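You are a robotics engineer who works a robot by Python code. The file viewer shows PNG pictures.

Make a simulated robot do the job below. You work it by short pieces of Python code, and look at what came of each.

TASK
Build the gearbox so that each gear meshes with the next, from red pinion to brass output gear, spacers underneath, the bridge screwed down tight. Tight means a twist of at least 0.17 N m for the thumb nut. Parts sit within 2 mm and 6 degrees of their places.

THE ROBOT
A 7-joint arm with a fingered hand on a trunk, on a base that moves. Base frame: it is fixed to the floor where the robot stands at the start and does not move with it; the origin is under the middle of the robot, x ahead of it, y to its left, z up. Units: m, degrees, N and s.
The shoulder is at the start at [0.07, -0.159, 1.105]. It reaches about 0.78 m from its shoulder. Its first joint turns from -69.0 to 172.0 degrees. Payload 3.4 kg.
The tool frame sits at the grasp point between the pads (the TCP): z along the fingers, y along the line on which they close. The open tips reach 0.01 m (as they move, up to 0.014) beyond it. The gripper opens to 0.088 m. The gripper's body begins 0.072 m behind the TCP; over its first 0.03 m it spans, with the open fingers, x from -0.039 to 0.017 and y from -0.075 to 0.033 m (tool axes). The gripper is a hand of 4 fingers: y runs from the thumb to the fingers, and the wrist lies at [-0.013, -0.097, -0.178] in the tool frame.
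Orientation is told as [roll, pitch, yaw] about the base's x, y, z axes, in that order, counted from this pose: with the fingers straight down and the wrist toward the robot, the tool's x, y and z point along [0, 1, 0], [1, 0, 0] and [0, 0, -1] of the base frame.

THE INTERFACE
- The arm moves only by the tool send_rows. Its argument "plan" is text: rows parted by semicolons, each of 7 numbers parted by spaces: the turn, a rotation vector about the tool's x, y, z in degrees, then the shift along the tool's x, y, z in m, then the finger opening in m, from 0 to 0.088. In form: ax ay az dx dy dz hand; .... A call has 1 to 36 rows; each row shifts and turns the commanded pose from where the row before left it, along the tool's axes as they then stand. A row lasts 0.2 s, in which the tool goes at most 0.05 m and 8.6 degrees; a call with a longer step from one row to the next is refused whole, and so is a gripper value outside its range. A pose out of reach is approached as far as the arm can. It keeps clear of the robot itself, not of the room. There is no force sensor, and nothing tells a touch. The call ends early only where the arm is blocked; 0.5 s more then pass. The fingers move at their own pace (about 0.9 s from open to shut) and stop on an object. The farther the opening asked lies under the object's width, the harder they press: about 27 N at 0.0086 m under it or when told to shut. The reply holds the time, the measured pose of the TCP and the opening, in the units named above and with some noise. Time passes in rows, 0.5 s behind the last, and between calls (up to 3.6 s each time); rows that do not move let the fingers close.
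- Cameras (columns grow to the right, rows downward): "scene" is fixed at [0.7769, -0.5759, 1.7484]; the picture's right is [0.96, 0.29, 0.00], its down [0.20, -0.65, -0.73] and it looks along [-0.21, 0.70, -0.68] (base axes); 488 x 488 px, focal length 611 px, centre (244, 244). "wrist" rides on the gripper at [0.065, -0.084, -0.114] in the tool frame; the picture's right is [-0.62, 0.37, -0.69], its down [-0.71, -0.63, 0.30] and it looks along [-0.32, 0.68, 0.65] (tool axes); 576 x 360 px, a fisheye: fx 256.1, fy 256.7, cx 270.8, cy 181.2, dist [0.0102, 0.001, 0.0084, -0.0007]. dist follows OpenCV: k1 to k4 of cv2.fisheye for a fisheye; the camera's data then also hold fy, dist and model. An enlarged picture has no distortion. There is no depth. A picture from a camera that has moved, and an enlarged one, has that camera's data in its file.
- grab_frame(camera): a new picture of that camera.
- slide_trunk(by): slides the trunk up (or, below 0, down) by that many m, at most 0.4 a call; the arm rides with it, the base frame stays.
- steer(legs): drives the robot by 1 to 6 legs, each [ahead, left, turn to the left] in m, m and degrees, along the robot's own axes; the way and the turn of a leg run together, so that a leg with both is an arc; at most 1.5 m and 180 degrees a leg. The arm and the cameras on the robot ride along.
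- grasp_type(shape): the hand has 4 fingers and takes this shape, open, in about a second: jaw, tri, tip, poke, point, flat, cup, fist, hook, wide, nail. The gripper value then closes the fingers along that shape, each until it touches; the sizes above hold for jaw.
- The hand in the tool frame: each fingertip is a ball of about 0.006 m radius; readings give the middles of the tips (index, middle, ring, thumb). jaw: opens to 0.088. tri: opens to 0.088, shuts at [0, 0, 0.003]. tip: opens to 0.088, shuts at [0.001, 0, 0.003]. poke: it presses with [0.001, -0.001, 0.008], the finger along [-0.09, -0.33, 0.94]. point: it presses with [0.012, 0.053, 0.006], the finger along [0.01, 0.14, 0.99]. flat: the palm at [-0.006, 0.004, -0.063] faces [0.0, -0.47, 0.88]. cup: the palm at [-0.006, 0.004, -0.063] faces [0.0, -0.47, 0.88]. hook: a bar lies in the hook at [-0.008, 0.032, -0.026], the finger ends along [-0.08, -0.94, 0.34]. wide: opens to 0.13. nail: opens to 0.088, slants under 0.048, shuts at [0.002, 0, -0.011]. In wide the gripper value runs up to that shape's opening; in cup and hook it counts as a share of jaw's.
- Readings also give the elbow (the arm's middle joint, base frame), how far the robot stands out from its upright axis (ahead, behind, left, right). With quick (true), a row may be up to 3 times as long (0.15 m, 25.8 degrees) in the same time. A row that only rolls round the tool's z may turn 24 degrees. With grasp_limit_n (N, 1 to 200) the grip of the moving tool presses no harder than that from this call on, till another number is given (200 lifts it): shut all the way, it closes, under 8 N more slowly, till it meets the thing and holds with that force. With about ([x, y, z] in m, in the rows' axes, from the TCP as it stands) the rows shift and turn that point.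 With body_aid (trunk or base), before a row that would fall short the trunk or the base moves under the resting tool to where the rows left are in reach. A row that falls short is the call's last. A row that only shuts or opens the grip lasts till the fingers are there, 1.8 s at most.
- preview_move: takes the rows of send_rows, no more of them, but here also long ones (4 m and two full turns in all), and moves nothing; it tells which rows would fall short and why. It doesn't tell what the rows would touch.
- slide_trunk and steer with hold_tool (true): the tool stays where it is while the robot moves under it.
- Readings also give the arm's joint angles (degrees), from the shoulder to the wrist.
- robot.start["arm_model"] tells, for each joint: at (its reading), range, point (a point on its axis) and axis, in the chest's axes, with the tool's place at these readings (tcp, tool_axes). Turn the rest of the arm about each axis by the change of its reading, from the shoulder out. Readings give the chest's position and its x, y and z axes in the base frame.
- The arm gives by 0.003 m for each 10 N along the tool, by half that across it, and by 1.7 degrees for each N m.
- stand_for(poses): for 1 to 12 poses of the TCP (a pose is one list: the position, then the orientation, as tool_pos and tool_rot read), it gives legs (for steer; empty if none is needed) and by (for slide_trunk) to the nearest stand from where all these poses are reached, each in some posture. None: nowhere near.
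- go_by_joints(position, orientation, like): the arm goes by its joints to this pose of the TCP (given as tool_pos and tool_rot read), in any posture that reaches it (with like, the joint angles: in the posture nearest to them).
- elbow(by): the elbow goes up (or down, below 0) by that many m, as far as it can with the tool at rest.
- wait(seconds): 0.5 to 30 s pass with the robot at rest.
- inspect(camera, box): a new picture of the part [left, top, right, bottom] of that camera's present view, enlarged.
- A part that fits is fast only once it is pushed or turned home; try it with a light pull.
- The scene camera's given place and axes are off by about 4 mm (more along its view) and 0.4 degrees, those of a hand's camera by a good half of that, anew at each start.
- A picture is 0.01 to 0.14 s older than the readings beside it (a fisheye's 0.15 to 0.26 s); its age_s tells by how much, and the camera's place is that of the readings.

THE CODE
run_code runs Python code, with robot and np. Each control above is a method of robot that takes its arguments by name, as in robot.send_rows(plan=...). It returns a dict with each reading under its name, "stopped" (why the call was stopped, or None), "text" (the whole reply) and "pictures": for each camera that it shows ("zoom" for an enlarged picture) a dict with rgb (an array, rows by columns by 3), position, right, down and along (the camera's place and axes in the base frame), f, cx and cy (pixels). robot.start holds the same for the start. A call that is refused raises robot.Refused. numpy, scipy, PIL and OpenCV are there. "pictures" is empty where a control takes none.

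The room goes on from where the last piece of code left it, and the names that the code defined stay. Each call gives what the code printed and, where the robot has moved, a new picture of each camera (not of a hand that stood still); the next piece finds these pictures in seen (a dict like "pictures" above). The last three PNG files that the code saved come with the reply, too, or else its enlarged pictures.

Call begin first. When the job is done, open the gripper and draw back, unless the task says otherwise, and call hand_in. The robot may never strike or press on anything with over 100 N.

Request:
begin()

```text
The code runs in /workdir/runs/start0.
time: 0.0
tool_pos: [0.4411, -0.399, 1.1292]
tool_rot: [0.1, 0.0, 0.0]
finger_gap: 0.0877
shape: jaw
fingertips: [[0.0049, 0.0486, 0.0014], [-0.0095, 0.05, 0.0029], [-0.0235, 0.0503, -0.0007], [0.0002, -0.0502, 0.0014]]
joint angles: [169.6, 6.4, -43.6, 96.3, 36.8, -49.0, -62.3]
elbow: [0.1391, -0.2097, 1.3728]
trunk travel left (down, up): [-0.728, 0.112]
robot x, y, heading: [-0.0042, -0.002, 0.0]
stands out: [0.506, 0.225, 0.226, 0.464]
chest position: [0.0001, -0.0018, 1.1045]
chest axes: [[1.0, 0.0, -0.0002], [0.0, 1.0, 0.0013], [0.0002, -0.0013, 1.0]]
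at 0 s; pictures: scene, wrist
```

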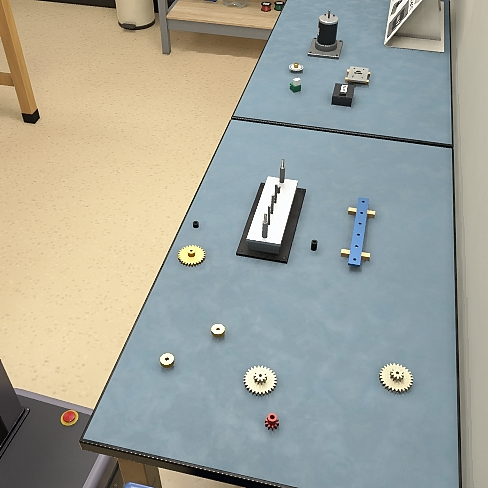

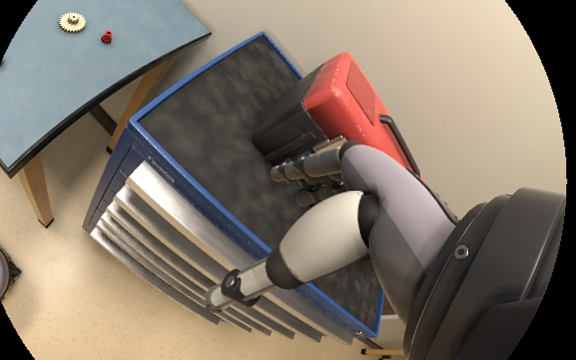

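```python
import json
print({k:v for k,v in robot.start.items() if k not in ('pictures','text')})
for k,p in robot.start['pictures'].items():
    print(k,{a:b for a,b in p.items() if a!='rgb'})
from PIL import Image
def zoom(cam,box,name):
    r=robot.inspect(camera=cam,box=box)
    p=r['pictures']['zoom']
    Image.fromarray(p['rgb']).save(name)
    print(name,p['rgb'].shape,{a:b for a,b in p.items() if a!='rgb'})
    return p
z1=zoom('scene',[220,150,340,270],'a.png')
z2=zoom('scene',[295,180,395,280],'b.png')
z3=zoom('scene',[150,200,240,290],'c.png')
```

```text
{'stopped': None, 'time': 0.0, 'tool_pos': [0.4411, -0.399, 1.1292], 'tool_rot': [0.1, 0.0, 0.0], 'finger_gap': 0.0877, 'shape': 'jaw', 'fingertips': [[0.0049, 0.0486, 0.0014], [-0.0095, 0.05, 0.0029], [-0.0235, 0.0503, -0.0007], [0.0002, -0.0502, 0.0014]], 'joint angles': [169.6, 6.4, -43.6, 96.3, 36.8, -49.0, -62.3], 'elbow': [0.1391, -0.2097, 1.3728], 'trunk travel left (down, up)': [-0.728, 0.112], 'robot x, y, heading': [-0.0042, -0.002, 0.0], 'stands out': [0.506, 0.225, 0.226, 0.464], 'chest position': [0.0001, -0.0018, 1.1045], 'chest axes': [[1.0, 0.0, -0.0002], [0.0, 1.0, 0.0013], [0.0002, -0.0013, 1.0]], 'arm_model': {'at': [169.62, 6.39, -43.56, 96.32, 36.81, -49.02, -62.3], 'range': [[-66.0, 170.0], [-23.0, 147.0], [-147.0, 147.0], [2.0, 144.0], [-164.0, 164.0], [-115.0, 115.0], [-172.0, 172.0]], 'point': [[0.0698, -0.0907, 0.0004], [0.0698, -0.1573, 0.0005], [0.0848, -0.1666, 0.0825], [0.1398, -0.2077, 0.2681], [0.2102, -0.2755, 0.2661], [0.3443, -0.4085, 0.2042], [0.3775, -0.4085, 0.1603]], 'axis': [[0.0, -1.0, 0.0013], [0.9837, -0.0002, -0.18], [0.1789, -0.11, 0.9777], [0.6924, 0.72, -0.0456], [0.675, -0.6689, -0.3114], [-0.707, -0.4657, -0.5322], [0.6019, -0.0013, -0.7986]], 'slides': [False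, False, False, False, False, False, False], 'tcp': [0.4412, -0.3961, 0.0264], 'tool_axes': [[-0.0001, 1.0, -0.0016], [1.0, 0.0001, 0.0001], [0.0001, -0.0016, -1.0]]}}
scene {'position': array([ 0.7769, -0.5759,  1.7484]), 'right': array([0.9575, 0.2883, 0.    ]), 'down': array([ 0.1958, -0.6503, -0.734 ]), 'along': array([-0.2116,  0.7028, -0.6792]), 'f': 610.9, 'cx': 244.0, 'cy': 244.0, 'age_s': 0.039}
wrist {'position': array([ 0.3582, -0.335 ,  1.2441]), 'right': array([ 0.3692, -0.62  ,  0.6922]), 'down': array([-0.6305, -0.7144, -0.3035]), 'along': array([ 0.6827, -0.3245, -0.6547]), 'f': 256.1, 'cx': 270.8, 'cy': 181.2, 'fy': 256.7, 'dist': array([ 0.0102,  0.001 ,  0.0084, -0.0007]), 'model': 'fisheye', 'age_s': 0.192}
a.png (488, 488, 3) {'position': array([ 0.7769, -0.5759,  1.7484]), 'right': array([0.9575, 0.2883, 0.    ]), 'down': array([ 0.1958, -0.6503, -0.734 ]), 'along': array([-0.2116,  0.7028, -0.6792]), 'f': 2484.4, 'cx': 97.6, 'cy': 382.3, 'age_s': 0.039}
b.png (488, 488, 3) {'position': array([ 0.7769, -0.5759,  1.7484]), 'right': array([0.9575, 0.2883, 0.    ]), 'down': array([ 0.1958, -0.6503, -0.734 ]), 'along': array([-0.2116,  0.7028, -0.6792]), 'f': 2981.3, 'cx': -248.9, 'cy': 312.3, 'age_s': 0.039}
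c.png (488, 488, 3) {'position': array([ 0.7769, -0.5759,  1.7484]), 'right': array([0.9575, 0.2883, 0.    ]), 'down': array([ 0.1958, -0.6503, -0.734 ]), 'along': array([-0.2116,  0.7028, -0.6792]), 'f': 3312.5, 'cx': 509.7, 'cy': 238.6, 'age_s': 0.039}
at 0 s; pictures: a.png, b.png, c.png
```

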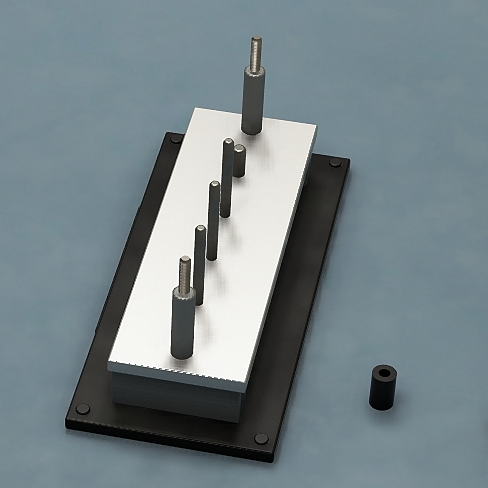

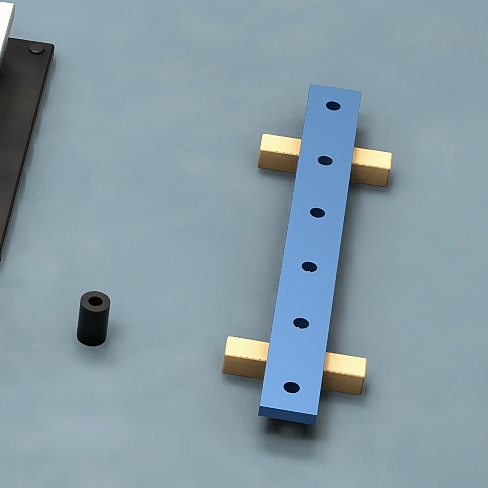

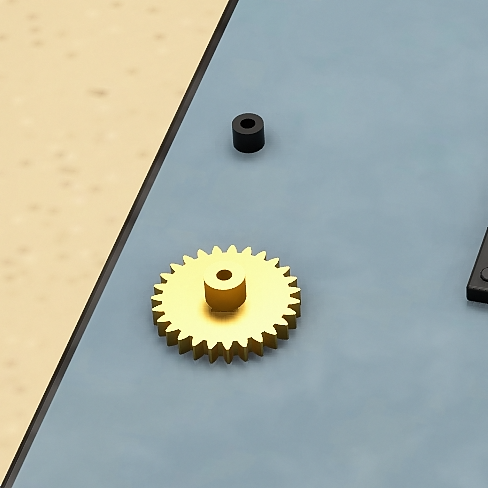

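```python
z4=zoom('scene',[150,305,240,395],'a.png')
z5=zoom('scene',[225,355,310,440],'b.png')
z6=zoom('scene',[355,335,437,417],'c.png')
```

```text
a.png (488, 488, 3) {'position': array([ 0.7769, -0.5759,  1.7484]), 'right': array([0.9575, 0.2883, 0.    ]), 'down': array([ 0.1958, -0.6503, -0.734 ]), 'along': array([-0.2116,  0.7028, -0.6792]), 'f': 3312.5, 'cx': 509.7, 'cy': -330.8, 'age_s': 0.039}
b.png (488, 488, 3) {'position': array([ 0.7769, -0.5759,  1.7484]), 'right': array([0.9575, 0.2883, 0.    ]), 'down': array([ 0.1958, -0.6503, -0.734 ]), 'along': array([-0.2116,  0.7028, -0.6792]), 'f': 3507.4, 'cx': 109.1, 'cy': -637.3, 'age_s': 0.039}
c.png (488, 488, 3) {'position': array([ 0.7769, -0.5759,  1.7484]), 'right': array([0.9575, 0.2883, 0.    ]), 'down': array([ 0.1958, -0.6503, -0.734 ]), 'along': array([-0.2116,  0.7028, -0.6792]), 'f': 3635.7, 'cx': -660.6, 'cy': -541.6, 'age_s': 0.039}
at 0 s; pictures: a.png, b.png, c.png
```

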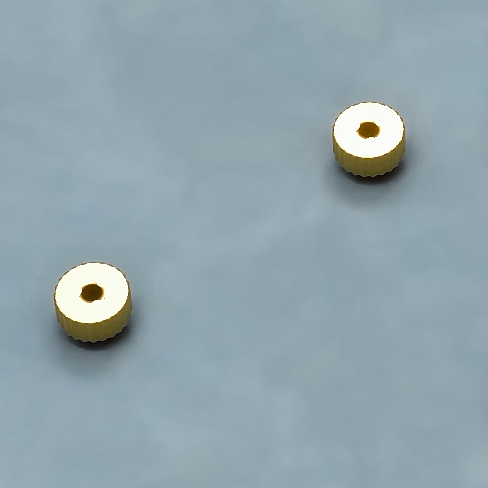

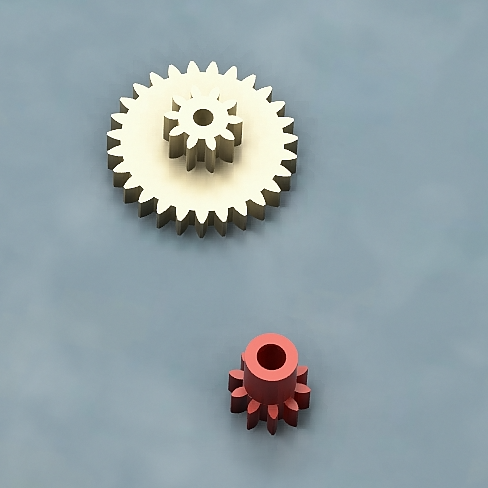

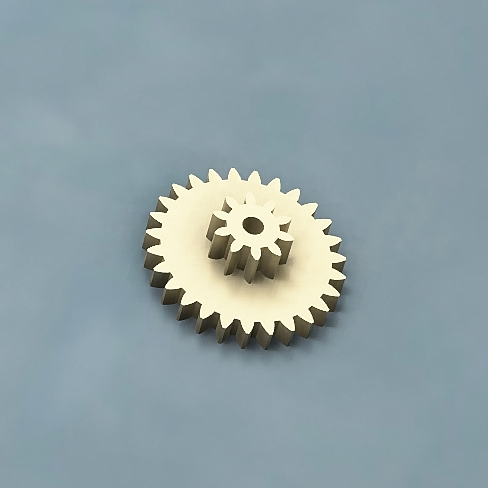

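```python
z7=zoom('scene',[270,0,400,130],'a.png')
z8=zoom('scene',[235,152,317,234],'b.png')
z9=zoom('scene',[232,190,314,272],'c.png')
```

```text
a.png (488, 488, 3) {'position': array([ 0.7769, -0.5759,  1.7484]), 'right': array([0.9575, 0.2883, 0.    ]), 'down': array([ 0.1958, -0.6503, -0.734 ]), 'along': array([-0.2116,  0.7028, -0.6792]), 'f': 2293.3, 'cx': -97.6, 'cy': 915.9, 'age_s': 0.039}
b.png (488, 488, 3) {'position': array([ 0.7769, -0.5759,  1.7484]), 'right': array([0.9575, 0.2883, 0.    ]), 'down': array([ 0.1958, -0.6503, -0.734 ]), 'along': array([-0.2116,  0.7028, -0.6792]), 'f': 3635.7, 'cx': 53.6, 'cy': 547.5, 'age_s': 0.039}
c.png (488, 488, 3) {'position': array([ 0.7769, -0.5759,  1.7484]), 'right': array([0.9575, 0.2883, 0.    ]), 'down': array([ 0.1958, -0.6503, -0.734 ]), 'along': array([-0.2116,  0.7028, -0.6792]), 'f': 3635.7, 'cx': 71.4, 'cy': 321.4, 'age_s': 0.039}
at 0 s; pictures: a.png, b.png, c.png
```

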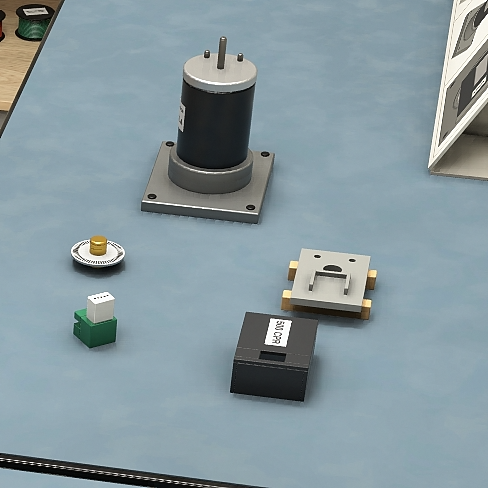

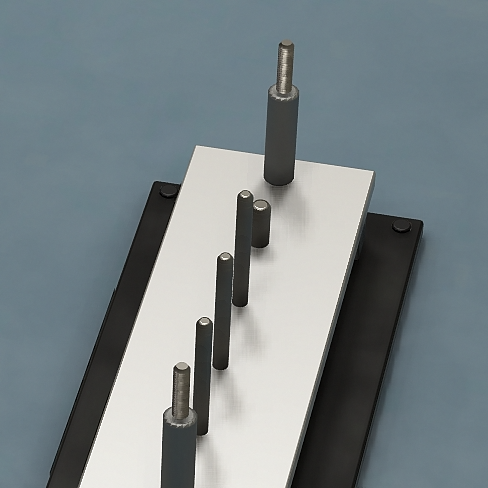

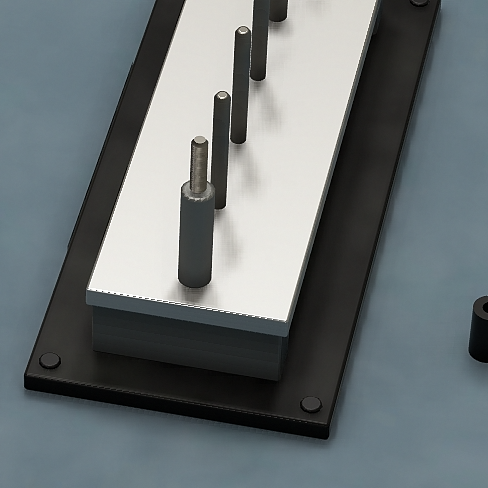

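```python
import time, cv2
from scipy.spatial.transform import Rotation as Rot
np.set_printoptions(precision=4,suppress=True,linewidth=150)
R0=np.array([[0,1,0],[1,0,0],[0,0,-1.]]).T
def rpy2R(r): return Rot.from_euler('xyz',r,degrees=True).as_matrix()@R0
def R2rpy(R): return Rot.from_matrix(R@R0.T).as_euler('xyz',degrees=True)
def camR(p):
    M=np.array([p['right'],p['down'],p['along']]).T
    u,s,vt=np.linalg.svd(M); return u@vt
def raycam(p,u,v):
    if p.get('model')=='fisheye':
        x=(u-p['cx'])/p['f']; y=(v-p['cy'])/p['fy']; td=np.hypot(x,y); t=td; k=p['dist']
        for _ in range(20): t=td/(1+k[0]*t**2+k[1]*t**4+k[2]*t**6+k[3]*t**8)
        d=np.array([np.sin(t)*x/max(td,1e-9),np.sin(t)*y/max(td,1e-9),np.cos(t)])
    else:
        d=np.array([(u-p['cx'])/p['f'],(v-p['cy'])/p.get('fy',p['f']),1]); d/=np.linalg.norm(d)
    return d
def ray(p,u,v): return np.array(p['position']),camR(p)@raycam(p,u,v)
def projcam(p,c):
    c=np.atleast_2d(c)
    if p.get('model')=='fisheye':
        r=np.hypot(c[:,0],c[:,1]); t=np.arctan2(r,c[:,2]); k=p['dist']
        td=t*(1+k[0]*t**2+k[1]*t**4+k[2]*t**6+k[3]*t**8)
        return np.c_[p['cx']+p['f']*td*c[:,0]/r,p['cy']+p['fy']*td*c[:,1]/r]
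    return np.c_[p['cx']+p['f']*c[:,0]/c[:,2],p['cy']+p.get('fy',p['f'])*c[:,1]/c[:,2]]
def proj(p,X):
    X=np.array(X,float); o=projcam(p,(np.atleast_2d(X)-p['position'])@camR(p))
    return o[0] if X.ndim==1 else o
def onz(p,u,v,z):
    o,d=ray(p,u,v); return o+d*(z-o[2])/d[2]
def tri(rays):
    A=np.zeros((3,3));b=np.zeros(3)
    for o,d in rays:
        M=np.eye(3)-np.outer(d,d);A+=M;b+=M@o
    X=np.linalg.solve(A,b)
    return X,[round(float(np.linalg.norm(np.cross(X-o,d)))*1000,2) for o,d in rays]
S0=robot.start['pictures']['scene'];W0=robot.start['pictures']['wrist']
print(tri([ray(z5,271,355),ray(W0,107,34)]))
print(tri([ray(z5,203,117),ray(W0,73,17)]))
print(tri([ray(S0,81,441),ray(W0,10,172)]))
```

```text
(array([ 0.6678, -0.0591,  0.8774]), [5.03, 5.03])
(array([0.629 , 0.0112, 0.8784]), [5.16, 5.16])
(array([ 0.3899, -0.1819,  0.8702]), [4.63, 4.63])
at 0 s; pictures: none, as the robot has not moved
```

```python
T=0.86
for n,p,u,v,h in [('pinion',z5,271,355,.02),('gA',z5,203,117,.02),('gB',z6,253,226,.02),('nut1',z4,369,129,.012),('nut2',z4,92,292,.012),('brass',z3,224,275,.02),('spS',z3,248,123,.01),('spL',z2,95,301,.02),
 ('br0',z2,333,105,.016),('br1',z2,325,160,.016),('br2',z2,317,212,.016),('br3',z2,309,266,.016),('br4',z2,301,323,.016),('br5',z2,291,387,.016),
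 ('postfar',z1,251,130,.03),('motor',z1,238,174,.03),('s1',z1,225,214,.03),('s2',z1,211,258,.03),('s3',z1,198,302,.03),('postnear',z1,182,353,.03),
 ('c1',S0,81,441,0),('c2',S0,233,118,0),('c3',S0,452,146,0),('c4',S0,459,487,0)]:
    print(n,onz(p,u,v,T+h))
print(robot.stand_for(poses=[[0.67,-0.06,0.87,0,0,0],[0.86,0.06,0.87,0,0,0],[0.42,0.22,0.87,0,0,0],[0.57,0.4,0.95,0,0,0],[0.75,0.35,0.87,0,0,0]]))
```

```text
pinion [ 0.6672 -0.0548  0.88  ]
gA [0.6276 0.0162 0.88  ]
gB [0.8501 0.0883 0.88  ]
nut1 [0.5243 0.0977 0.872 ]
nut2 [0.4599 0.0077 0.872 ]
brass [0.4079 0.2717 0.88  ]
spS [0.3816 0.3686 0.87  ]
spL [0.6461 0.3723 0.88  ]
br0 [0.7237 0.5412 0.876 ]
br1 [0.7262 0.5003 0.876 ]
br2 [0.7283 0.463  0.876 ]
br3 [0.7306 0.426  0.876 ]
br4 [0.733  0.3884 0.876 ]
br5 [0.7353 0.348  0.876 ]
postfar [0.5322 0.5409 0.89  ]
motor [0.5352 0.4993 0.89  ]
s1 [0.5372 0.4628 0.89  ]
s2 [0.5395 0.4242 0.89  ]
s3 [0.5422 0.3873 0.89  ]
postnear [0.5447 0.3462 0.89  ]
c1 [ 0.3851 -0.1722  0.86  ]
c2 [0.3237 0.8242 0.86  ]
c3 [0.9082 0.8567 0.86  ]
c4 [ 0.9629 -0.0768  0.86  ]
{'stopped': None, 'text': 'legs: [[0.15, 0.0, 0.0], [0.0, 0.0, 60.0]]\nby: 0.0', 'legs': [[0.15, 0.0, 0.0], [0.0, 0.0, 60.0]], 'by': 0.0, 'pictures': {}}
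at 0 s; pictures: scene, wrist
```

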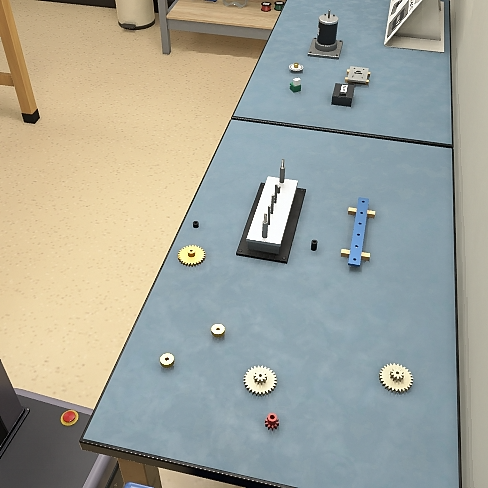

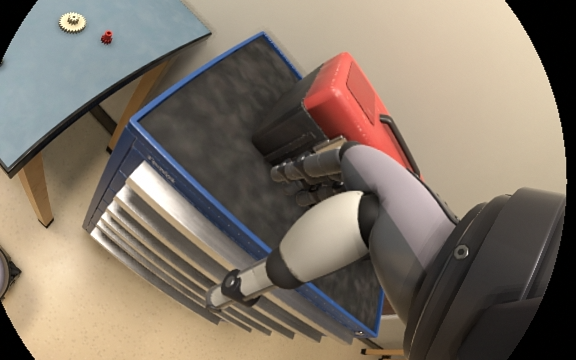

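```python
LOG=[]
def show(r,keys=('stopped','time','tool_pos','tool_rot','finger_gap','joint angles','elbow','robot x, y, heading','chest position','fingertips')):
    print({k:r.get(k) for k in keys if k in r})
ST={}
def upd(r):
    for k,v in r.items():
        if k not in('pictures','text'): ST[k]=v
    return r
r=upd(robot.steer(legs=[[0,0.5,0]])); print(r['text'])
r=upd(robot.grasp_type(shape='tri')); print(r['text'])
```

```text
time: 3.4
tool_pos: [0.4403, 0.0983, 1.131]
tool_rot: [0.1, -0.1, -0.6]
finger_gap: 0.0877
shape: jaw
fingertips: [[0.0049, 0.0486, 0.0014], [-0.0095, 0.05, 0.0029], [-0.0235, 0.0503, -0.0007], [0.0002, -0.0502, 0.0014]]
joint angles: [169.6, 6.4, -43.6, 96.2, 36.8, -49.1, -62.3]
elbow: [0.1402, 0.2908, 1.3728]
trunk travel left (down, up): [-0.728, 0.112]
robot x, y, heading: [-0.0015, 0.5023, -0.8]
stands out: [0.506, 0.225, 0.239, 0.464]
chest position: [0.0027, 0.4987, 1.1053]
chest axes: [[1.0, -0.0084, -0.0002], [0.0084, 1.0, 0.0009], [0.0002, -0.0009, 1.0]]
time: 4.2
tool_pos: [0.4402, 0.0979, 1.1308]
tool_rot: [0.1, -0.1, -0.6]
finger_gap: 0.0863
shape: tri
fingertips: [[0.0069, 0.0489, 0.0022], [-0.0065, 0.0499, 0.0034], [-0.0209, -0.0058, -0.0434], [0.0002, -0.0502, 0.0014]]
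joint angles: [169.6, 6.4, -43.6, 96.2, 36.8, -49.1, -62.3]
elbow: [0.1402, 0.2908, 1.3728]
trunk travel left (down, up): [-0.728, 0.112]
robot x, y, heading: [-0.0015, 0.5024, -0.8]
stands out: [0.506, 0.225, 0.239, 0.464]
chest position: [0.0027, 0.4984, 1.1053]
chest axes: [[1.0, -0.0084, -0.0002], [0.0084, 1.0, 0.0013], [0.0002, -0.0013, 1.0]]
at 4 s; pictures: scene, wrist
```

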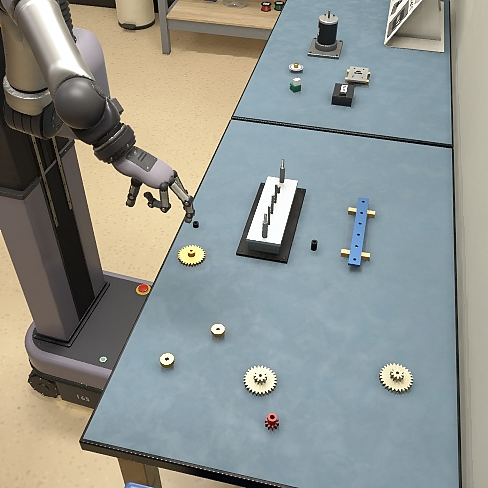

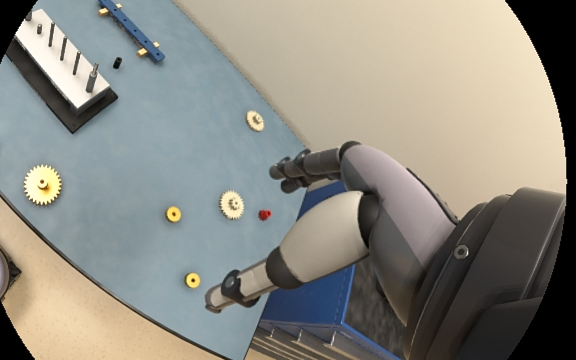

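```python
AM=robot.start['arm_model']
q0=np.array(AM['at']);QL=np.array(AM['range']);AP=np.array(AM['point']);AX=np.array(AM['axis']);AX/=np.linalg.norm(AX,axis=1)[:,None]
TA=np.array(AM['tool_axes']).T
def fk(q):
    R=np.eye(3);t=np.zeros(3);pts=[];axs=[]
    for i in range(7):
        pts.append(R@AP[i]+t);axs.append(R@AX[i])
        Ri=Rot.from_rotvec(AX[i]*np.radians(q[i]-q0[i])).as_matrix()
        t=t+R@(AP[i]-Ri@AP[i]);R=R@Ri
    return R@np.array(AM['tcp'])+t,R@TA,np.array(pts),np.array(axs)
def cur(): return np.array(ST['tool_pos'],float),rpy2R(ST['tool_rot'])
GAP=[0.088]
def rows_between(p0,Ra,p1,Rb,g,step=0.03,astep=7.0,g0=None):
    rv=Rot.from_matrix(Ra.T@Rb).as_rotvec()
    n=max(1,int(np.ceil(np.linalg.norm(p1-p0)/step-1e-6)),int(np.ceil(np.degrees(np.linalg.norm(rv))/astep-1e-6)))
    rows=[];R=Ra
    for i in range(n):
        d=R.T@((p1-p0)/n)
        gg=g if g0 is None else g0+(g-g0)*(i+1)/n
        rows.append(list(np.degrees(rv/n))+list(d)+[gg]);R=R@Rot.from_rotvec(rv/n).as_matrix()
    return rows
def fmt(rows): return '; '.join(' '.join('%.6f'%x for x in r) for r in rows)
def send(rows,**kw):
    r=None
    for i in range(0,len(rows),36):
        r=upd(robot.send_rows(plan=fmt(rows[i:i+36]),**kw))
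        GAP[0]=rows[min(i+35,len(rows)-1)][6]
        if r['stopped']: print('STOPPED',r['stopped']);break
    return r
def preview(p,rpy):
    p0,Ra=cur()
    rows=rows_between(p0,Ra,np.array(p,float),rpy2R(rpy),GAP[0],step=0.05,astep=8.5)
    return robot.preview_move(plan=fmt(rows))['text']
def goto(p=None,rpy=None,g=None,step=0.03,astep=7.0,R=None,**kw):
    p0,Ra=cur()
    p=p0 if p is None else np.array(p,float)
    Rb=R if R is not None else (Ra if rpy is None else rpy2R(rpy))
    g=GAP[0] if g is None else g
    return send(rows_between(p0,Ra,p,Rb,g,step,astep),**kw)
def st(): show(ST,('time','tool_pos','tool_rot','finger_gap','joint angles','elbow','robot x, y, heading','chest position'))
print(preview([0.5,0.35,1.08],[0,0,0]))
print(preview([0.54,0.44,0.95],[0,0,0]))
r=goto([0.5,0.35,1.08],[0,0,0]); print(r['text']); print(r['pictures'].keys())
```

```text
would fall short: row 3, 4, 5, 6 (row 3: the arm would meet the robot's body; short by 0.025 m and 0.0 degrees; another posture of the arm reaches the last pose; with body_aid the robot looks for a place from which the rows are in reach)
fingertips at the last pose, as now bent (base frame): [[0.548, 0.358, 1.078], [0.549, 0.344, 1.077], [0.493, 0.33, 1.123], [0.449, 0.351, 1.079]]
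would fall short: row 8 (row 8: the arm would meet the robot's body; short by 0.037 m and 0.0 degrees; another posture of the arm reaches the last pose; with body_aid the robot looks for a place from which the rows are in reach)
fingertips at the last pose, as now bent (base frame): [[0.588, 0.448, 0.948], [0.589, 0.434, 0.947], [0.533, 0.42, 0.993], [0.489, 0.441, 0.949]]
time: 6.5
tool_pos: [0.4639, 0.2031, 1.1106]
tool_rot: [0.1, -0.1, -0.6]
finger_gap: 0.0863
shape: tri
fingertips: [[0.0069, 0.0489, 0.0022], [-0.0065, 0.0499, 0.0034], [-0.0203, -0.0059, -0.0459], [0.0002, -0.0502, 0.0014]]
joint angles: [166.1, -12.4, -39.0, 109.0, 55.1, -46.4, -64.0]
elbow: [0.1575, 0.3839, 1.3695]
out of reach, approached as far as the arm can: row 4 (row 4: the arm would meet the robot's body; short by 0.01 m and 0.0 degrees)
joints allow a turn about the tool's z of: [0.0, -120.0]
trunk travel left (down, up): [-0.728, 0.112]
robot x, y, heading: [-0.0015, 0.5024, -0.8]
stands out: [0.528, 0.225, 0.239, 0.36]
chest position: [0.0028, 0.4988, 1.1056]
chest axes: [[1.0, -0.0084, -0.0003], [0.0084, 1.0, 0.001], [0.0003, -0.001, 1.0]]
dict_keys([])
at 7 s; pictures: scene, wrist
```

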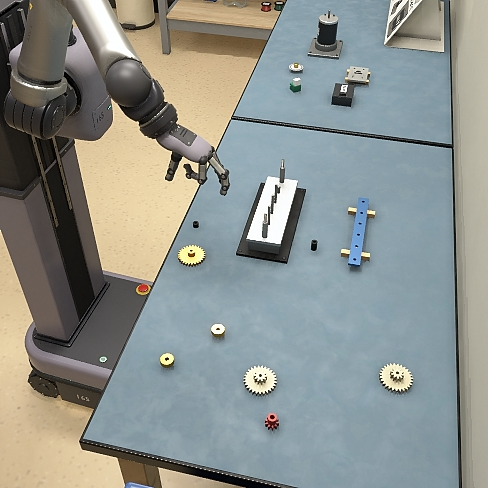

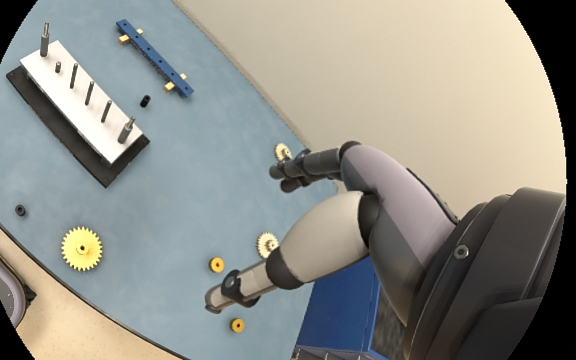

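```python
from scipy.optimize import least_squares
def chest(): return np.array(ST['chest position']),np.array(ST['chest axes']).T
def ik(p,R,qi,c=None,w=0.002,qref=None):
    cp,cR=chest() if c is None else c
    pl=cR.T@(np.array(p)-cp);Rl=cR.T@R
    qref=np.array(qi,float) if qref is None else np.array(qref,float)
    def f(q):
        a,B,_,_=fk(q)
        return np.r_[(a-pl)*10,Rot.from_matrix(B.T@Rl).as_rotvec()*2,w*np.radians(q-qref)]
    s=least_squares(f,np.clip(qi,QL[:,0]+1,QL[:,1]-1),bounds=(QL[:,0],QL[:,1]),x_scale=50)
    return s.x,np.linalg.norm(s.fun[:6])
a,B,pts,axs=fk(ST['joint angles']);cp,cR=chest();print(cp+cR@a,ST['tool_pos'])
rng=np.random.default_rng(0)
c=(np.array([0.0,0.5,1.2]),np.eye(3))
sols=[]
for i in range(40):
    q,e=ik([0.54,0.44,0.94],rpy2R([0,0,0]),rng.uniform(QL[:,0],QL[:,1]),c)
    if e<2e-3: sols.append(q)
for q in sorted(sols,key=lambda q:q[0]): print(q.round(0),(fk(q)[2][3]+c[0]).round(2))
```

```text
[0.4637 0.2027 1.1112] [0.4639, 0.2031, 1.1106]
[  39.   27.  139.  106. -159.  -89.   44.] [0.25 0.23 1.01]
[  47.   33.  128.  106. -152.  -85.   52.] [0.26 0.21 1.05]
[  48.   34.  126.  106.   29.   84. -127.] [0.26 0.2  1.05]
[  53.   37.  119.  106.   32.   82. -123.] [0.27 0.2  1.07]
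[  61.   39.  111.  106.   36.   78. -118.] [0.28 0.19 1.09]
[  69.   41.  101.  105. -140.  -75.   67.] [0.29 0.18 1.12]
[  81.   42.   86.  106.   45.   69. -106.] [0.29 0.18 1.16]
[  82.   42.   85.  105. -135.  -68.   75.] [0.3  0.18 1.17]
[  82.   42.   85.  105. -135.  -68.   75.] [0.3  0.18 1.17]
[  84.   41.   82.  106.   46.   67. -104.] [0.3  0.18 1.17]
[  92.   40.   73.  105. -131.  -63.   80.] [0.3  0.18 1.2 ]
[ 103.   36.   59.  106. -127.  -56.   87.] [0.31 0.2  1.24]
[ 107.   34.   54.  106. -126.  -53.   89.] [0.31 0.2  1.25]
[109.  33.  51. 106.  55.  51. -89.] [0.31 0.21 1.26]
[116.  27.  42. 106.  57.  45. -83.] [0.31 0.23 1.29]
[118.  25.  39. 106.  58.  42. -80.] [0.31 0.24 1.3 ]
[ 126.   13.   26.  106. -121.  -30.  111.] [0.31 0.29 1.34]
[ 127.   10.   23.  106. -121.  -28.  115.] [0.31 0.31 1.35]
[134. -20.   1. 106.  -7.   9.  26.] [0.28 0.44 1.36]
[134. -23.  -1. 106. -21.  10.  44.] [0.28 0.45 1.36]
[134. -23.  -1. 106. -21.  10.  44.] [0.28 0.45 1.36]
at 7 s; pictures: none, as the robot has not moved
```

```python
r=upd(robot.slide_trunk(by=0.09)); st()
try:
    r=upd(robot.go_by_joints(position=[0.50,0.33,1.12],orientation=[0,0,0],like=[85,45,80,105,45,65,-105])); print(r['text'])
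except robot.Refused as e: print('ref',e)
```

```text
{'time': 8.2, 'tool_pos': [0.4644, 0.2017, 1.1991], 'tool_rot': [0.2, 0.0, -0.6], 'finger_gap': 0.0863, 'joint angles': [166.0, -12.4, -39.1, 108.9, 55.2, -46.5, -64.1], 'elbow': [0.161, 0.3817, 1.46], 'robot x, y, heading': [-0.0015, 0.5024, -0.8], 'chest position': [0.0023, 0.4998, 1.1959]}
time: 11.9
tool_pos: [0.4996, 0.3293, 1.1196]
tool_rot: [0.1, 0.0, 0.1]
finger_gap: 0.0863
shape: tri
fingertips: [[0.0069, 0.0489, 0.0022], [-0.0065, 0.0499, 0.0034], [-0.0203, -0.0059, -0.0459], [0.0002, -0.0502, 0.0014]]
joint angles: [110.7, 63.4, 86.2, 116.8, 75.2, 76.7, -125.2]
elbow: [0.2099, 0.1024, 1.2451]
trunk travel left (down, up): [-0.818, 0.022]
robot x, y, heading: [-0.0015, 0.5024, -0.8]
stands out: [0.564, 0.225, 0.239, 0.463]
chest position: [0.0019, 0.4996, 1.1945]
chest axes: [[1.0, -0.0084, -0.0005], [0.0084, 1.0, 0.0014], [0.0005, -0.0014, 1.0]]
at 12 s; pictures: scene, wrist
```

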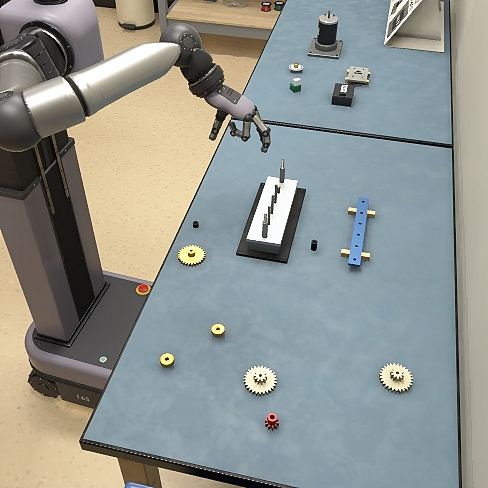

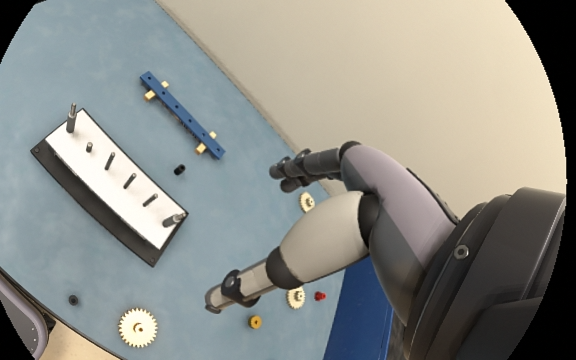

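```python
for i in range(5):
    r=robot.grab_frame(camera='wrist');p=r['pictures']['wrist'];print(p['position'],p['right'],p['along'],r.get('tool_pos'),r.get('time'))
print(r['text'])
a=zoom('wrist',[40,85,200,245],'a.png')
b=zoom('wrist',[130,60,240,170],'b.png')
```

```text
[0.4158 0.3935 1.2355] [ 0.3687 -0.6213  0.6914] [ 0.6847 -0.3216 -0.654 ] None None
[0.4158 0.3935 1.2355] [ 0.3687 -0.6213  0.6914] [ 0.6847 -0.3216 -0.654 ] None None
[0.4158 0.3935 1.2355] [ 0.3687 -0.6213  0.6914] [ 0.6847 -0.3216 -0.654 ] None None
[0.4158 0.3935 1.2355] [ 0.3687 -0.6213  0.6914] [ 0.6847 -0.3216 -0.654 ] None None
[0.4158 0.3935 1.2355] [ 0.3687 -0.6213  0.6914] [ 0.6847 -0.3216 -0.654 ] None None
taken
a.png (576, 576, 3) {'position': array([0.4158, 0.3935, 1.2355]), 'right': array([ 0.3687, -0.6213,  0.6914]), 'down': array([-0.6288, -0.7145, -0.3068]), 'along': array([ 0.6847, -0.3216, -0.654 ]), 'f': 556.3, 'cx': 733.8, 'cy': 342.9, 'age_s': 0.195}
b.png (576, 576, 3) {'position': array([0.4158, 0.3935, 1.2355]), 'right': array([ 0.3687, -0.6213,  0.6914]), 'down': array([-0.6288, -0.7145, -0.3068]), 'along': array([ 0.6847, -0.3216, -0.654 ]), 'f': 1058.7, 'cx': 704.1, 'cy': 613.4, 'age_s': 0.195}
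at 12 s; pictures: a.png, b.png
```

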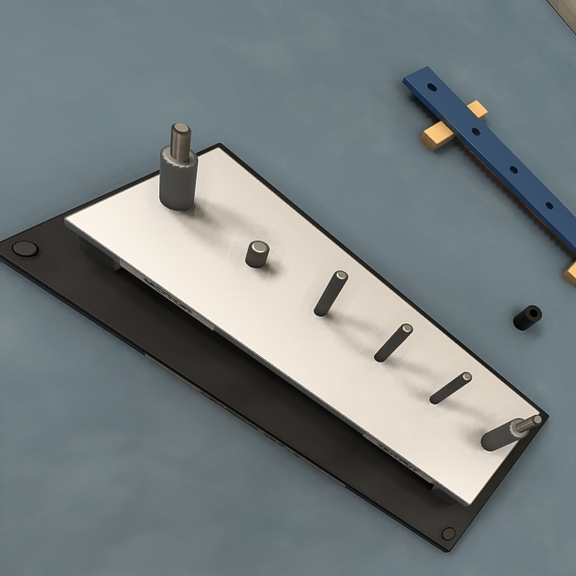

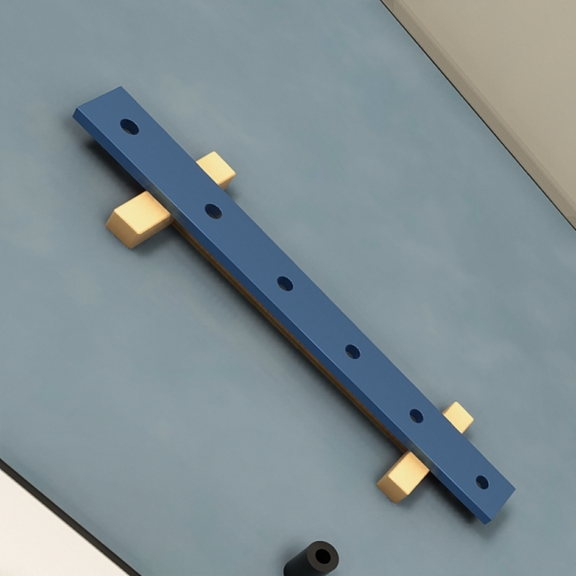

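```python
P=[];Rr=[];C=[]
for i in range(8):
    r=upd(robot.wait(seconds=0.5));P.append(r['tool_pos']);Rr.append(r['tool_rot'])
    p=robot.grab_frame(camera='wrist')['pictures']['wrist'];C.append(np.r_[p['position'],p['right'],p['along']])
    t,R=cur();print(r['tool_pos'],r['tool_rot'],r['joint angles'],p['position'],p['along'],R.T@(p['position']-t),R.T@p['along'],R.T@p['right'])
print(np.std(P,0),np.std(Rr,0),np.std(C,0))
```

```text
[0.4999, 0.3293, 1.1199] [0.0, 0.0, 0.1] [110.8, 63.3, 86.1, 116.7, 75.2, 76.7, -125.2] [0.4161 0.3935 1.2357] [ 0.6847 -0.3218 -0.6539] [ 0.0643 -0.0837 -0.1158] [-0.323   0.6841  0.6539] [-0.6216  0.3675 -0.6916]
[0.4999, 0.3294, 1.1199] [0.0, 0.0, 0.2] [110.8, 63.3, 86.1, 116.7, 75.2, 76.7, -125.2] [0.4161 0.3936 1.2357] [ 0.6849 -0.3217 -0.6538] [ 0.0645 -0.0836 -0.1158] [-0.3241  0.6838  0.6538] [-0.6222  0.3665 -0.6917]
[0.4999, 0.3294, 1.1199] [0.0, 0.0, 0.2] [110.8, 63.3, 86.1, 116.7, 75.2, 76.7, -125.2] [0.4161 0.3936 1.2357] [ 0.6849 -0.3217 -0.6538] [ 0.0645 -0.0836 -0.1158] [-0.3241  0.6838  0.6538] [-0.6223  0.3664 -0.6917]
[0.4999, 0.3294, 1.1199] [0.0, 0.0, 0.2] [110.8, 63.3, 86.1, 116.7, 75.2, 76.7, -125.2] [0.4161 0.3936 1.2357] [ 0.6849 -0.3217 -0.6538] [ 0.0645 -0.0836 -0.1158] [-0.3241  0.6838  0.6538] [-0.6223  0.3664 -0.6917]
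[0.4999, 0.3293, 1.1199] [0.0, 0.0, 0.2] [110.8, 63.3, 86.1, 116.7, 75.2, 76.7, -125.2] [0.4161 0.3936 1.2357] [ 0.6849 -0.3217 -0.6538] [ 0.0646 -0.0836 -0.1158] [-0.3241  0.6838  0.6538] [-0.6223  0.3664 -0.6917]
[0.4999, 0.3294, 1.1199] [0.0, 0.0, 0.2] [110.8, 63.3, 86.1, 116.7, 75.2, 76.7, -125.2] [0.4161 0.3936 1.2357] [ 0.6849 -0.3217 -0.6538] [ 0.0645 -0.0836 -0.1158] [-0.3241  0.6838  0.6538] [-0.6223  0.3664 -0.6917]
[0.4999, 0.3294, 1.1199] [0.0, 0.0, 0.2] [110.8, 63.3, 86.1, 116.7, 75.2, 76.7, -125.2] [0.4161 0.3936 1.2357] [ 0.6849 -0.3217 -0.6538] [ 0.0645 -0.0836 -0.1158] [-0.3241  0.6838  0.6538] [-0.6223  0.3664 -0.6917]
[0.4999, 0.3294, 1.1199] [0.0, 0.0, 0.2] [110.8, 63.3, 86.1, 116.7, 75.2, 76.7, -125.2] [0.4161 0.3936 1.2357] [ 0.6849 -0.3217 -0.6538] [ 0.0645 -0.0836 -0.1158] [-0.3241  0.6838  0.6538] [-0.6223  0.3664 -0.6917]
[0. 0. 0.] [0.     0.     0.0331] [0.     0.     0.     0.     0.     0.     0.0001 0.     0.    ]
at 16 s; pictures: scene, wrist
```

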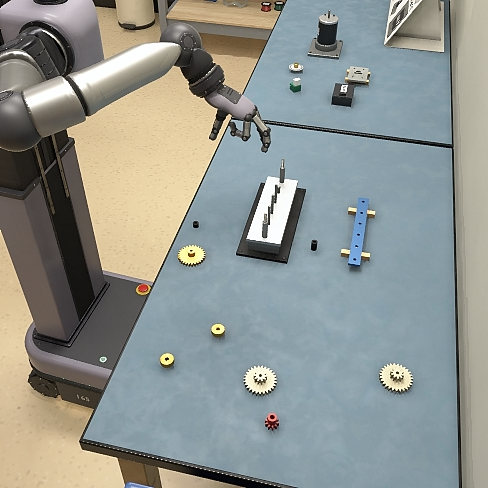

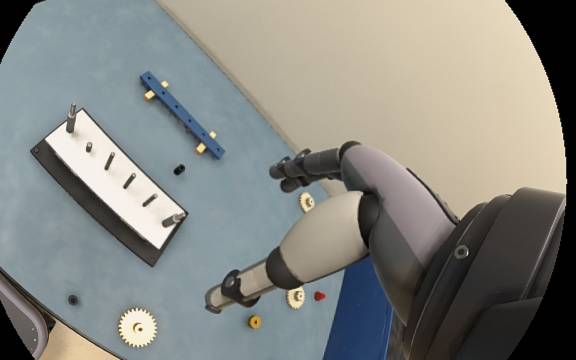

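```python
F={}
for n,ua,us in [('pf',(181,128),(256,39)),('m',(259,246),(239,147)),('s1',(342,274),(228,141)),('s2',(408,327),(215,183)),('s3',(468,376),(201,228)),('pn',(538,418),(185,259))]:
    F[n],e=tri([ray(a,*ua),ray(z1,*us)]);print(n,F[n],e)
for n,ua,us in [('b0',(130,126),(333,105)),('b1',(213,211),(325,160)),('b2',(285,283),(317,212)),('b3',(353,351),(309,266)),('b4',(417,415),(301,323)),('b5',(482,482),(291,387)),('spL',(322,556),(95,301))]:
    F[n],e=tri([ray(b,*ua),ray(z2,*us)]);print(n,F[n],e)
def wgrab(): return robot.grab_frame(camera='wrist')['pictures']['wrist']
def look(X,size=96,w=None,cam='wrist'):
    if w is None: w=robot.grab_frame(camera=cam)['pictures'][cam]
    u,v=proj(w,np.array(X,float));H,W=w['rgb'].shape[:2]
    if not(0<u<W and 0<v<H): return None
    l=int(round(np.clip(u-size/2,0,W-size)));t=int(round(np.clip(v-size/2,0,H-size)))
    p=robot.inspect(camera=cam,box=[l,t,l+size,t+size])['pictures']['zoom']
    p=dict(p);p['tool']=cur()
    return p
def save(img,name):
    if isinstance(img,dict): img=img['rgb']
    Image.fromarray(np.ascontiguousarray(img)).save(name)
def mosaic(ims,n,sz=None):
    ims=[i['rgb'] if isinstance(i,dict) else i for i in ims]
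    sz=sz or ims[0].shape[0]
    ims=[cv2.resize(np.ascontiguousarray(i),(sz,sz),interpolation=cv2.INTER_AREA if i.shape[0]>sz else cv2.INTER_CUBIC) for i in ims]
    while len(ims)%n: ims.append(np.zeros_like(ims[0]))
    return np.vstack([np.hstack(ims[i:i+n]) for i in range(0,len(ims),n)])
def settle(s=0.7): return upd(robot.wait(seconds=s))
t0=time.time();w=wgrab()
V=[{n:look(F[n],40,w) for n in F}]
print(time.time()-t0)
save(mosaic(list(V[0].values()),5,240),'a.png')
```

```text
pf [0.5376 0.5176 0.9697] [0.24, 0.24]
m [0.5401 0.4799 0.9248] [0.87, 0.87]
s1 [0.5424 0.4447 0.9552] [1.3, 1.3]
s2 [0.5448 0.4095 0.9543] [1.44, 1.44]
s3 [0.5471 0.3738 0.9528] [1.59, 1.59]
pn [0.5495 0.335  0.9643] [2.11, 2.11]
b0 [0.7237 0.5307 0.8834] [0.78, 0.78]
b1 [0.7263 0.4919 0.8822] [0.54, 0.54]
b2 [0.7286 0.4562 0.8816] [0.12, 0.12]
b3 [0.7309 0.4204 0.881 ] [0.19, 0.19]
b4 [0.7336 0.3845 0.8801] [0.55, 0.55]
b5 [0.7358 0.3452 0.8793] [0.65, 0.65]
spL [0.6473 0.3697 0.8833] [1.05, 1.05]
17.329008102416992
at 16 s; pictures: a.png
```

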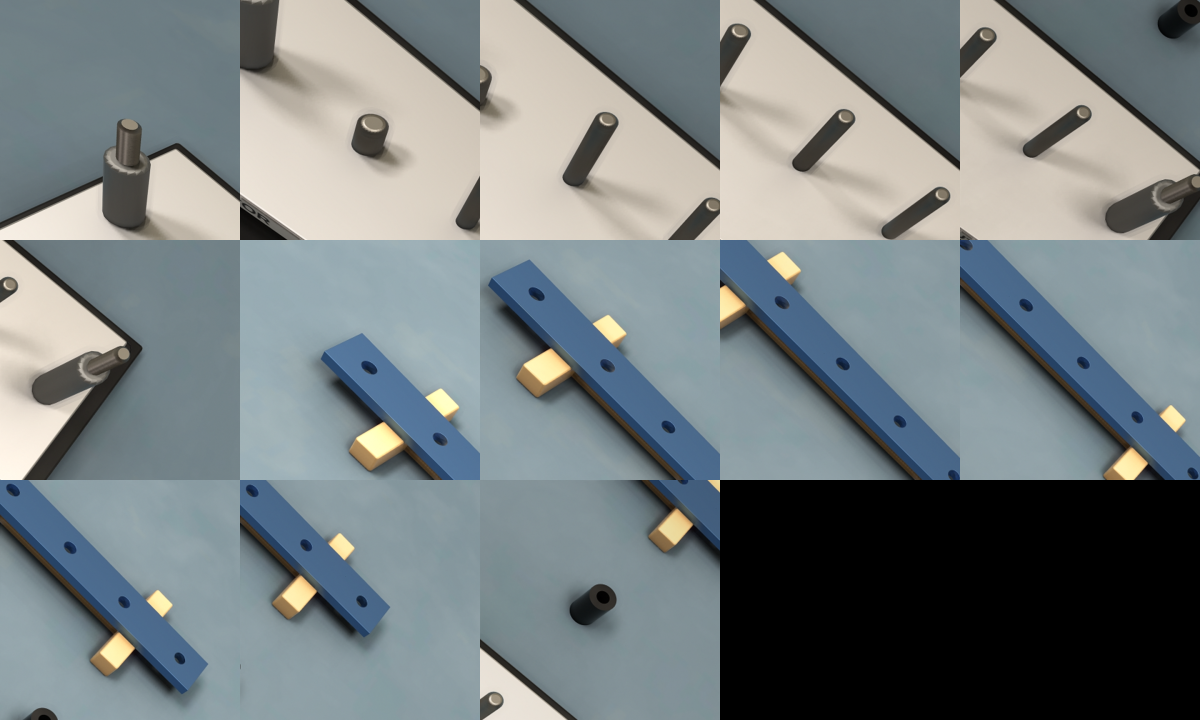

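```python
handpoly=np.array([[262,160],[345,135],[440,190],[576,180],[576,360],[400,360],[345,280],[215,320],[195,295],[275,235],[290,200],[265,185]],np.float32)
def free(uv): return cv2.pointPolygonTest(handpoly,(float(uv[0]),float(uv[1])),True)<-5 and 12<uv[0]<564 and 12<uv[1]<348 and np.hypot(uv[0]-271,uv[1]-181)<280
def gather(names=None,size=64):
    settle();w=wgrab();d={}
    for n in (names or F):
        if free(proj(w,F[n])): d[n]=look(F[n],size,w)
    V.append(d);print(len(V)-1,ST['tool_pos'],ST['tool_rot'],ST['joint angles'],list(d))
names=['pf','m','s1','s2','s3','pn','b0','b2','b3','b5']
for p,o in [([0.55,0.40,1.05],[0,0,0]),([0.60,0.36,1.05],[0,0,30]),([0.60,0.42,1.05],[0,0,-30]),([0.66,0.40,1.05],[0,-10,0])]:
    r=goto(p,o)
    if 'out of reach' in r['text']: print(r['text'])
    gather(names)
```

```text
1 [0.5514, 0.3998, 1.0502] [0.2, 0.1, -0.4] [101.9, 46.9, 81.8, 106.7, 64.8, 70.3, -114.6] ['pf', 'm', 's1', 's2', 's3', 'b0', 'b2', 'b3', 'b5']
2 [0.601, 0.3621, 1.0502] [-0.3, -0.2, 30.1] [97.9, 48.8, 84.8, 87.1, 89.2, 54.3, -170.8] ['pf', 'm', 's1', 's2', 's3', 'pn', 'b0', 'b2', 'b3', 'b5']
3 [0.5994, 0.419, 1.0501] [0.2, 0.1, -29.8] [102.6, 28.8, 79.1, 87.3, 64.3, 84.3, -90.5] ['pf', 'm', 's1', 's2', 'b0', 'b2', 'b3', 'b5']
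4 [0.6587, 0.3988, 1.05] [0.0, -9.8, -0.1] [100.5, 36.0, 77.3, 83.8, 59.5, 55.4, -119.4] ['s1', 'b0', 'b2', 'b3', 'b5']
at 26 s; pictures: scene, wrist, 102_zoom.png, 103_zoom.png, 104_zoom.png
```

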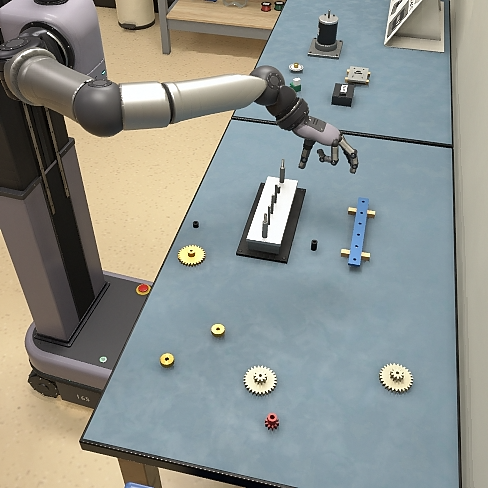

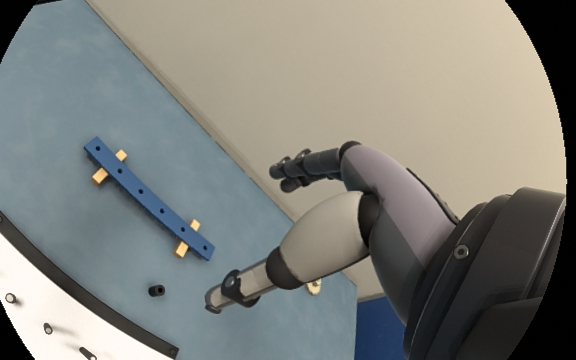

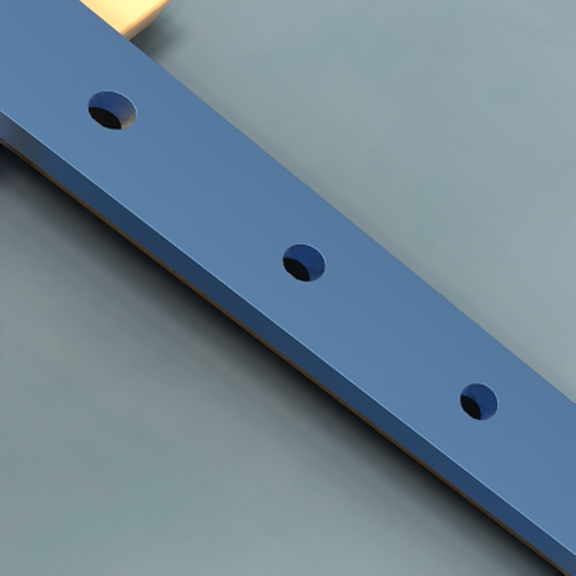

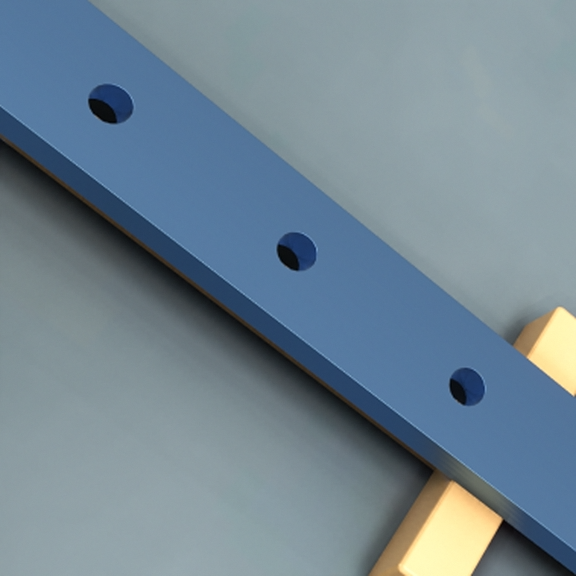

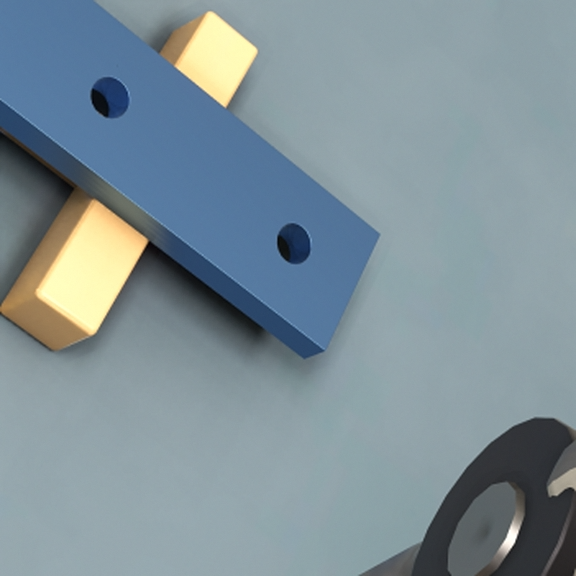

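```python
goto([0.56,0.30,1.15],[0,0,0]);st()
q=np.array(ST['joint angles']);like=q.copy();like[4]-=180;like[5]*=-1;like[6]+=180
try:
    r=upd(robot.go_by_joints(position=[0.56,0.30,1.15],orientation=[0,0,0],like=list(like))); print(r['text'])
except robot.Refused as e: print('ref',e)
```

```text
{'time': 28.0, 'tool_pos': [0.5613, 0.2987, 1.1512], 'tool_rot': [-0.1, -0.1, 0.0], 'finger_gap': 0.0863, 'joint angles': [114.7, 57.1, 82.5, 98.6, 80.4, 73.4, -137.2], 'elbow': [0.2313, 0.1204, 1.2609], 'robot x, y, heading': [-0.0015, 0.5024, -0.8], 'chest position': [0.002, 0.5002, 1.194]}
time: 32.2
tool_pos: [0.5616, 0.2987, 1.1513]
tool_rot: [0.3, 0.1, 0.1]
finger_gap: 0.0863
shape: tri
fingertips: [[0.0069, 0.0489, 0.0022], [-0.0065, 0.0499, 0.0034], [-0.0203, -0.0059, -0.0459], [0.0002, -0.0502, 0.0014]]
joint angles: [119.6, 56.5, 76.1, 98.2, -96.8, -70.6, 42.9]
elbow: [0.2237, 0.1213, 1.2736]
trunk travel left (down, up): [-0.818, 0.022]
robot x, y, heading: [-0.0015, 0.5024, -0.8]
stands out: [0.624, 0.225, 0.239, 0.448]
chest position: [0.0019, 0.5001, 1.1942]
chest axes: [[1.0, -0.0084, -0.0006], [0.0084, 1.0, 0.0014], [0.0006, -0.0014, 1.0]]
at 32 s; pictures: scene, wrist
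```

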